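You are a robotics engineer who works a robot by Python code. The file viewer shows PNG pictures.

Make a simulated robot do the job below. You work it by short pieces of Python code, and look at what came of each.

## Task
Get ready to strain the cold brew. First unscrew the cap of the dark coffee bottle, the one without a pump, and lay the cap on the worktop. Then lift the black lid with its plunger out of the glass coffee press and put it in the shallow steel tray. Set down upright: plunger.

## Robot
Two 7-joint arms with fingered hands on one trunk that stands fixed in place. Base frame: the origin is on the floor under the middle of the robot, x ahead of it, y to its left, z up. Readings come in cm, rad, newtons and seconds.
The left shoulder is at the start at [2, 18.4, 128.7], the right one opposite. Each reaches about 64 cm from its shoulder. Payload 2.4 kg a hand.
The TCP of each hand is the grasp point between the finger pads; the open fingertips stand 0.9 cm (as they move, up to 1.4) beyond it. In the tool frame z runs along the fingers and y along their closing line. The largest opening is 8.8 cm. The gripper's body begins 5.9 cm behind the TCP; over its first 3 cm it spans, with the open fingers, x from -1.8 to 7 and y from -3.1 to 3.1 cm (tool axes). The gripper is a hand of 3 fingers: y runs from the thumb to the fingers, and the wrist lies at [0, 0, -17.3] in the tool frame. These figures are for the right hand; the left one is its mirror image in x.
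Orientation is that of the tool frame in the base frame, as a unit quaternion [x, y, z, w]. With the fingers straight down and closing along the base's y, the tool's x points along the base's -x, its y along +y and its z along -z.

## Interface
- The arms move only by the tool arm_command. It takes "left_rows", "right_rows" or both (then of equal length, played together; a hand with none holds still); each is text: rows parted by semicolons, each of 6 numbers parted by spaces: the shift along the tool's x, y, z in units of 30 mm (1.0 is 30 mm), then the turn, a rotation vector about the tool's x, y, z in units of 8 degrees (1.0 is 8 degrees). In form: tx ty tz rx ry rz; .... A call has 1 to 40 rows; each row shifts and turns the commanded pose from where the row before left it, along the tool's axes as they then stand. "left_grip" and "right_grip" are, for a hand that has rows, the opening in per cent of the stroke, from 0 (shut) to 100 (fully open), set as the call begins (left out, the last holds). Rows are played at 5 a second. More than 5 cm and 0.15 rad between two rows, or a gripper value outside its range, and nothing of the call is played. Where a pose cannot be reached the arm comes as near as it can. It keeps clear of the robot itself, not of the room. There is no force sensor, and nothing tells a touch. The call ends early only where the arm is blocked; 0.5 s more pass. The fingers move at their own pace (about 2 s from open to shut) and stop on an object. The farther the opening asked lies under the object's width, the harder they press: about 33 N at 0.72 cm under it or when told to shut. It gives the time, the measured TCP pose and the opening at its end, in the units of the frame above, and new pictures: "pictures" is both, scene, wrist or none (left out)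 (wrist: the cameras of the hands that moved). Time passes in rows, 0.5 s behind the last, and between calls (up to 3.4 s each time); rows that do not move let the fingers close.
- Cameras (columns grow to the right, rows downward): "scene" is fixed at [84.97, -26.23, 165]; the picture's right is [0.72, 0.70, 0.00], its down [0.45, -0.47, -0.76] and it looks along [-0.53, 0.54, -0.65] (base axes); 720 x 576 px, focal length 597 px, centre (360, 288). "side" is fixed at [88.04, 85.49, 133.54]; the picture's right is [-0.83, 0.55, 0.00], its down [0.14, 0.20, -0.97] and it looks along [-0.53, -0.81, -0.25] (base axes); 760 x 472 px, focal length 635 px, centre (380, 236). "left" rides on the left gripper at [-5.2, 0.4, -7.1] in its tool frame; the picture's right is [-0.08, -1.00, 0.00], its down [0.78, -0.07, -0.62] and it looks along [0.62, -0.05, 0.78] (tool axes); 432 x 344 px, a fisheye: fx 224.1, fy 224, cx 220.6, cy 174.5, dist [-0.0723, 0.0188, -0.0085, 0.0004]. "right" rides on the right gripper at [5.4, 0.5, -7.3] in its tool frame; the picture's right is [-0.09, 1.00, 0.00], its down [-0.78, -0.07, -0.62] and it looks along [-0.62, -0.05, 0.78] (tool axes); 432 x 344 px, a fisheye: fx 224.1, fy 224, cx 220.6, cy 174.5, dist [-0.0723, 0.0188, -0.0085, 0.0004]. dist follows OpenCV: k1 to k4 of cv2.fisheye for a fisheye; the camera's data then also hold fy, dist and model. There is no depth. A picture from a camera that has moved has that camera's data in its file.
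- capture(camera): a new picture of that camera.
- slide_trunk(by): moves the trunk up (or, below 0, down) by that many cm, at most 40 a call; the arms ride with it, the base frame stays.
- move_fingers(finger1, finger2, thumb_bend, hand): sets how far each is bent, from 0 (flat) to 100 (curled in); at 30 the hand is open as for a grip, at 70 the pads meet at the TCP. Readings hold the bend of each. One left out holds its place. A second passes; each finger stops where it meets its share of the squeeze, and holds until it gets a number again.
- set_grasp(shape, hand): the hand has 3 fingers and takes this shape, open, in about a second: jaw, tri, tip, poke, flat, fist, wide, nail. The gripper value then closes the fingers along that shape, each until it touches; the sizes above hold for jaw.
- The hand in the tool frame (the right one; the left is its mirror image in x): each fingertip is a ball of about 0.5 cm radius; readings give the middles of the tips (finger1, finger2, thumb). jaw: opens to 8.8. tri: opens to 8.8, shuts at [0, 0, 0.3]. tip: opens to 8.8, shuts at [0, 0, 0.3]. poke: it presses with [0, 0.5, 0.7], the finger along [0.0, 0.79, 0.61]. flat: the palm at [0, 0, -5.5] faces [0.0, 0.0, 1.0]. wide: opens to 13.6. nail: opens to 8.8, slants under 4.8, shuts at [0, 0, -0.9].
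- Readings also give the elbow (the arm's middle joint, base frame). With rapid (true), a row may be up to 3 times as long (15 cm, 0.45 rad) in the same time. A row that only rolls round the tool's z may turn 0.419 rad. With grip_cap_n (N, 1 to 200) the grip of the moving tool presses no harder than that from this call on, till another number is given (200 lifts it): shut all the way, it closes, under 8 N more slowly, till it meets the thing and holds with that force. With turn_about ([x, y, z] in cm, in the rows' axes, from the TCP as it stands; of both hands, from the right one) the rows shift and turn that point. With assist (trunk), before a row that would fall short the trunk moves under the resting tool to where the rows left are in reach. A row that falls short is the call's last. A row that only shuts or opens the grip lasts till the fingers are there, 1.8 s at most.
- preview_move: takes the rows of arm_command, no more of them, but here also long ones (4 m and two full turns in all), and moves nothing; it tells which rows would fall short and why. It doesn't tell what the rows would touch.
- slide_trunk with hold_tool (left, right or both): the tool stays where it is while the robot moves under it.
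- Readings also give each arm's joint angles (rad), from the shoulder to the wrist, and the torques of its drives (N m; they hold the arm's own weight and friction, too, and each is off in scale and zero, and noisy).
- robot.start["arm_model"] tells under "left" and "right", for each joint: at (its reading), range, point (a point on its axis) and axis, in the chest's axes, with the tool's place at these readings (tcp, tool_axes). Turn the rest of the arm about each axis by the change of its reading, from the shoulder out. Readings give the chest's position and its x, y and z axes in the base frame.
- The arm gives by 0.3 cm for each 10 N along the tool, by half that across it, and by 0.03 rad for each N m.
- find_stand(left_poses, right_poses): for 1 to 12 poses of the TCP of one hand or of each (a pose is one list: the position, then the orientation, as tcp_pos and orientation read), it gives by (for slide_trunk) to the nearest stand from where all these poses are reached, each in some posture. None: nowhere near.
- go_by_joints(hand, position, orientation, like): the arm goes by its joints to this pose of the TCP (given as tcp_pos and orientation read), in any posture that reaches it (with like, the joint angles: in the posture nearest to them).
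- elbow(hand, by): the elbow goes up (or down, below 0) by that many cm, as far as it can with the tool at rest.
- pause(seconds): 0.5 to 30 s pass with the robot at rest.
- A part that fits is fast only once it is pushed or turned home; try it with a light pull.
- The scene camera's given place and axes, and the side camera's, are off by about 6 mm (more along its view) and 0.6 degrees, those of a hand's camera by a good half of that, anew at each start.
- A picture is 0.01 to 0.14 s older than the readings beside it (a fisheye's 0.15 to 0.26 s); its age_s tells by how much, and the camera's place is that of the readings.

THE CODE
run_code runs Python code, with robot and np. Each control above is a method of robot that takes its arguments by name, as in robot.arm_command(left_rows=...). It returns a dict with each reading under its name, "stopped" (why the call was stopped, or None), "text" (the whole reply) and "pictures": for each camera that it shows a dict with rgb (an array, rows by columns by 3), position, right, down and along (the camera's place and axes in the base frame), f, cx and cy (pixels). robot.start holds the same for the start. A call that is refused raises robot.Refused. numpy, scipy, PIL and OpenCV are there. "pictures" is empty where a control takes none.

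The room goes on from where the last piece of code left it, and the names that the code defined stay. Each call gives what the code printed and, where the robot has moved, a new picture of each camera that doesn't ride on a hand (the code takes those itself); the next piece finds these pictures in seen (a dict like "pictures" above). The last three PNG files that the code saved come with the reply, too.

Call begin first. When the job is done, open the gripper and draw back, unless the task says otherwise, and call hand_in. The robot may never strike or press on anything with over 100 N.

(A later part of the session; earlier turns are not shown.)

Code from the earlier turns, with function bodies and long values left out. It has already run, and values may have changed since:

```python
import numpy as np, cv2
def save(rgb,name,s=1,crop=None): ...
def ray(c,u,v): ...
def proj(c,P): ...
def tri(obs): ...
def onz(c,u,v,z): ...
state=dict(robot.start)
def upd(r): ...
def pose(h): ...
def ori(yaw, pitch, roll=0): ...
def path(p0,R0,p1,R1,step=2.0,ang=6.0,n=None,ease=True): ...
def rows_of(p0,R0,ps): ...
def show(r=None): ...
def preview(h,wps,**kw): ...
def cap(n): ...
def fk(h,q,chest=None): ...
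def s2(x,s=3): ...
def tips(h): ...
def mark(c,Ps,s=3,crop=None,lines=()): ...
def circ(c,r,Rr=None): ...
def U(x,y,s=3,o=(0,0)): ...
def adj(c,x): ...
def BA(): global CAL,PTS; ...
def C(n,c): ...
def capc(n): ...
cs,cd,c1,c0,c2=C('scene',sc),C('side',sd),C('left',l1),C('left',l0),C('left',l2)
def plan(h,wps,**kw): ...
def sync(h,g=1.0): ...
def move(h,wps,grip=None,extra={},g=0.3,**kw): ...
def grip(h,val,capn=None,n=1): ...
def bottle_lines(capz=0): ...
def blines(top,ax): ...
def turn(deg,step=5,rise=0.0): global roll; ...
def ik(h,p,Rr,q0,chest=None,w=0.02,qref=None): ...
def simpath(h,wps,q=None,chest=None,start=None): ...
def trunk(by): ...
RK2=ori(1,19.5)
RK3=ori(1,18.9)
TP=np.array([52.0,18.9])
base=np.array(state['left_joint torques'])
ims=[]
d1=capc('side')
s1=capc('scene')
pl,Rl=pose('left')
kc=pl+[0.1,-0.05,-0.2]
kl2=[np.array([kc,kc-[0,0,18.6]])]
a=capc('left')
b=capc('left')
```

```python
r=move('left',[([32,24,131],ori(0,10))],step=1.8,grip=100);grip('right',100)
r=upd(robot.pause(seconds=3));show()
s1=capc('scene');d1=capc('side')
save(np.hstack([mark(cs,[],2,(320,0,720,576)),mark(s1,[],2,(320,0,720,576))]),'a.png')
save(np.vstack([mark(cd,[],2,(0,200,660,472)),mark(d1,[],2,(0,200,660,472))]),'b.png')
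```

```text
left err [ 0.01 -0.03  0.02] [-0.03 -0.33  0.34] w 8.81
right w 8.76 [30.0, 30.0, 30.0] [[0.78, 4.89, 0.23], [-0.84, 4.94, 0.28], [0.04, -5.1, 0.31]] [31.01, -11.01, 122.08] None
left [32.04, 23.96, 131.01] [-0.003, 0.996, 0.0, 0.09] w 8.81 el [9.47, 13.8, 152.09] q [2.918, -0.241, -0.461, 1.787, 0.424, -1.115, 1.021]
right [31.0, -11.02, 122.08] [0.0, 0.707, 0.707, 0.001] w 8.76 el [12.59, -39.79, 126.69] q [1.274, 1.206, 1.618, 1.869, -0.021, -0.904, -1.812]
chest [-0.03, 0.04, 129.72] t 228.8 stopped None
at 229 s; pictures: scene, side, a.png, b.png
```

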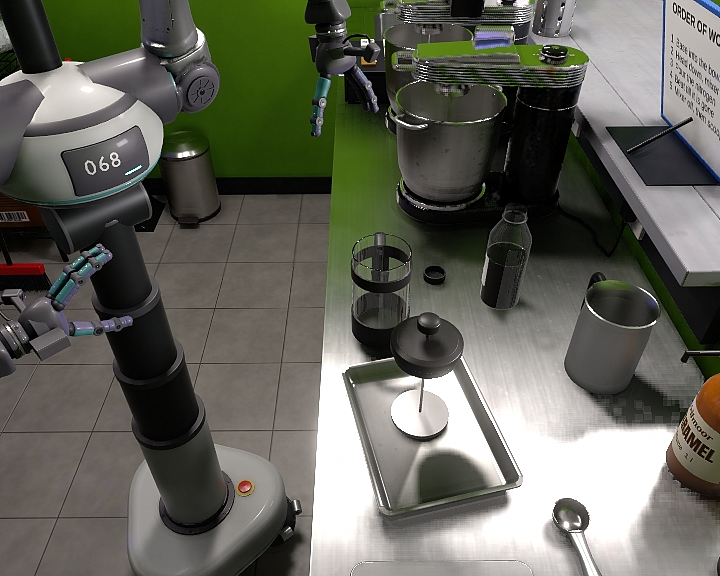

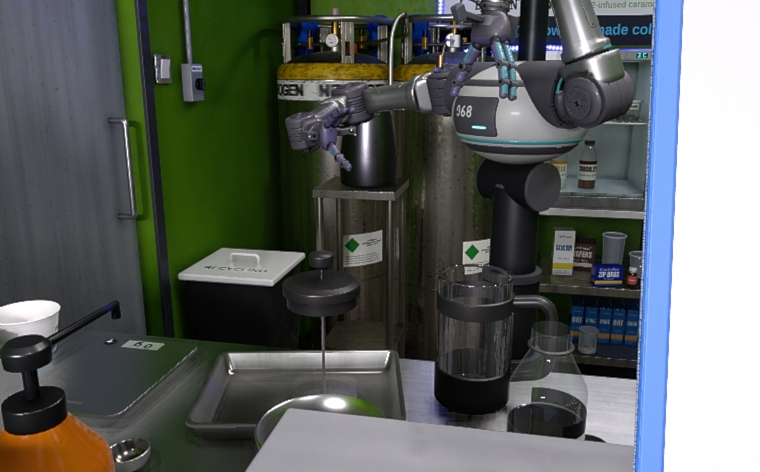

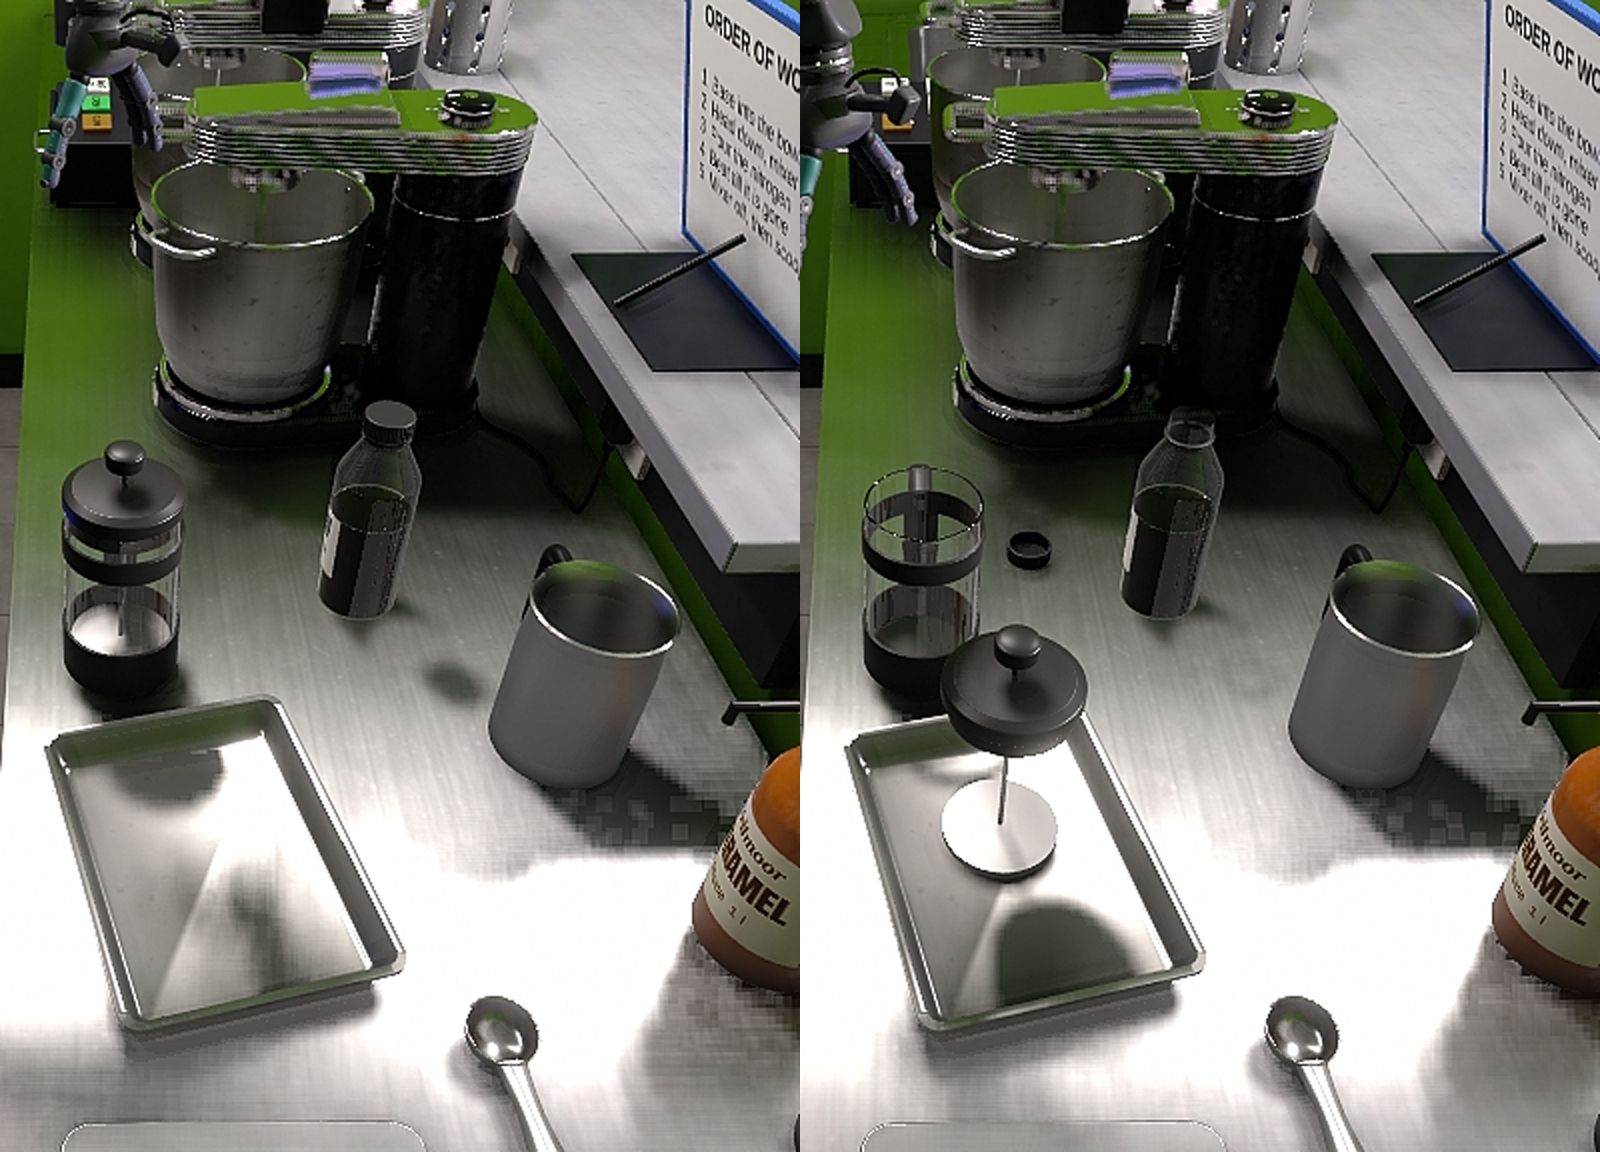

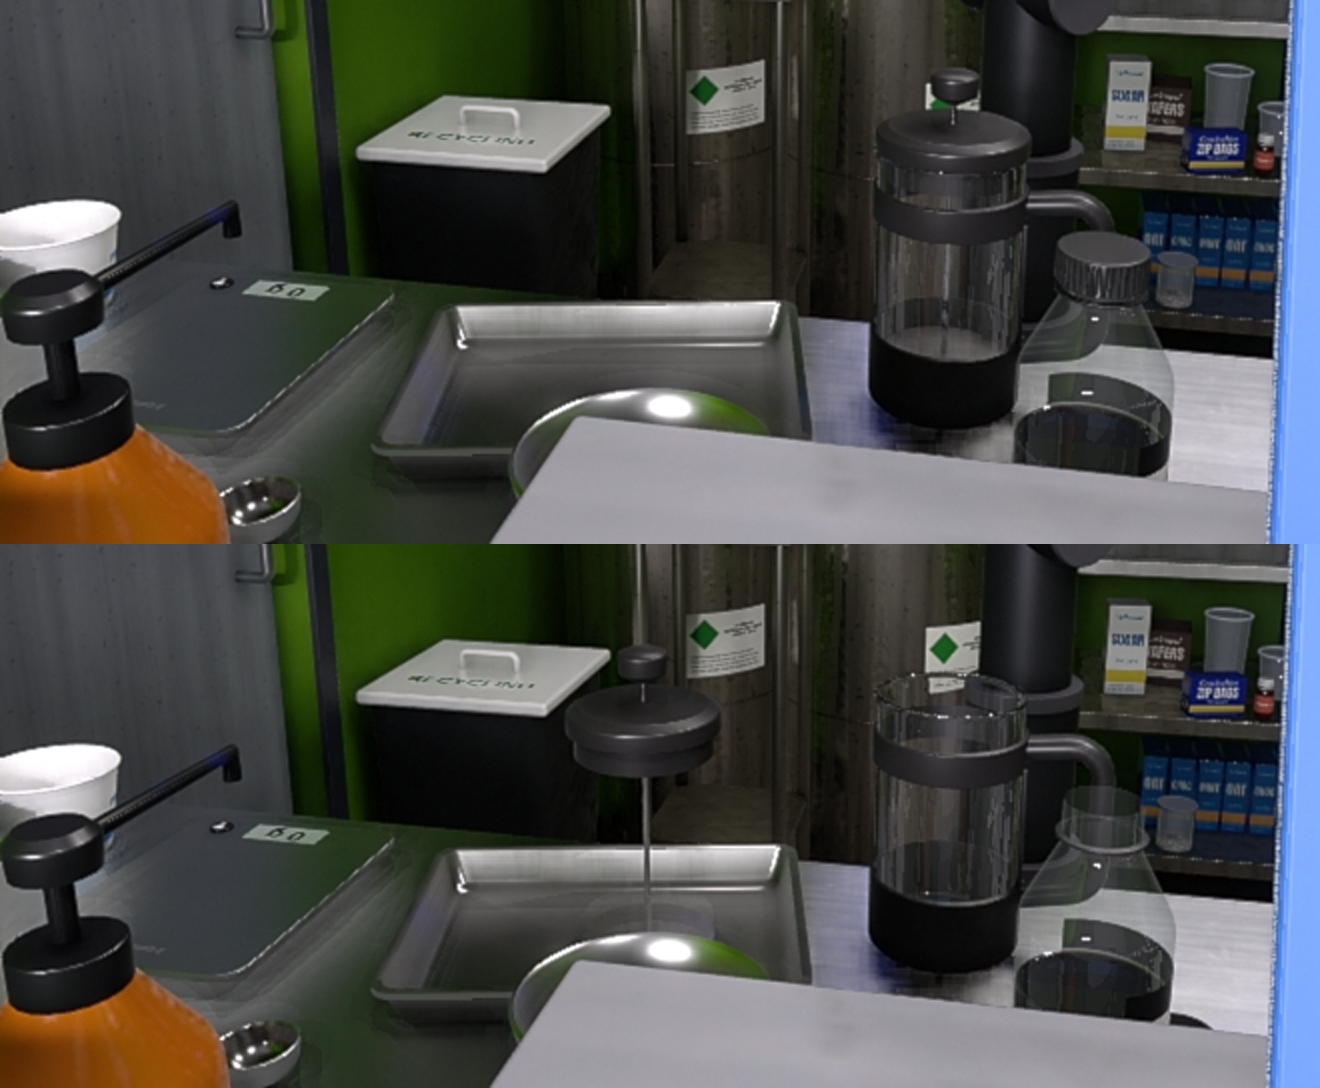

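Request:
hand_in()

```text
Handed in.
```

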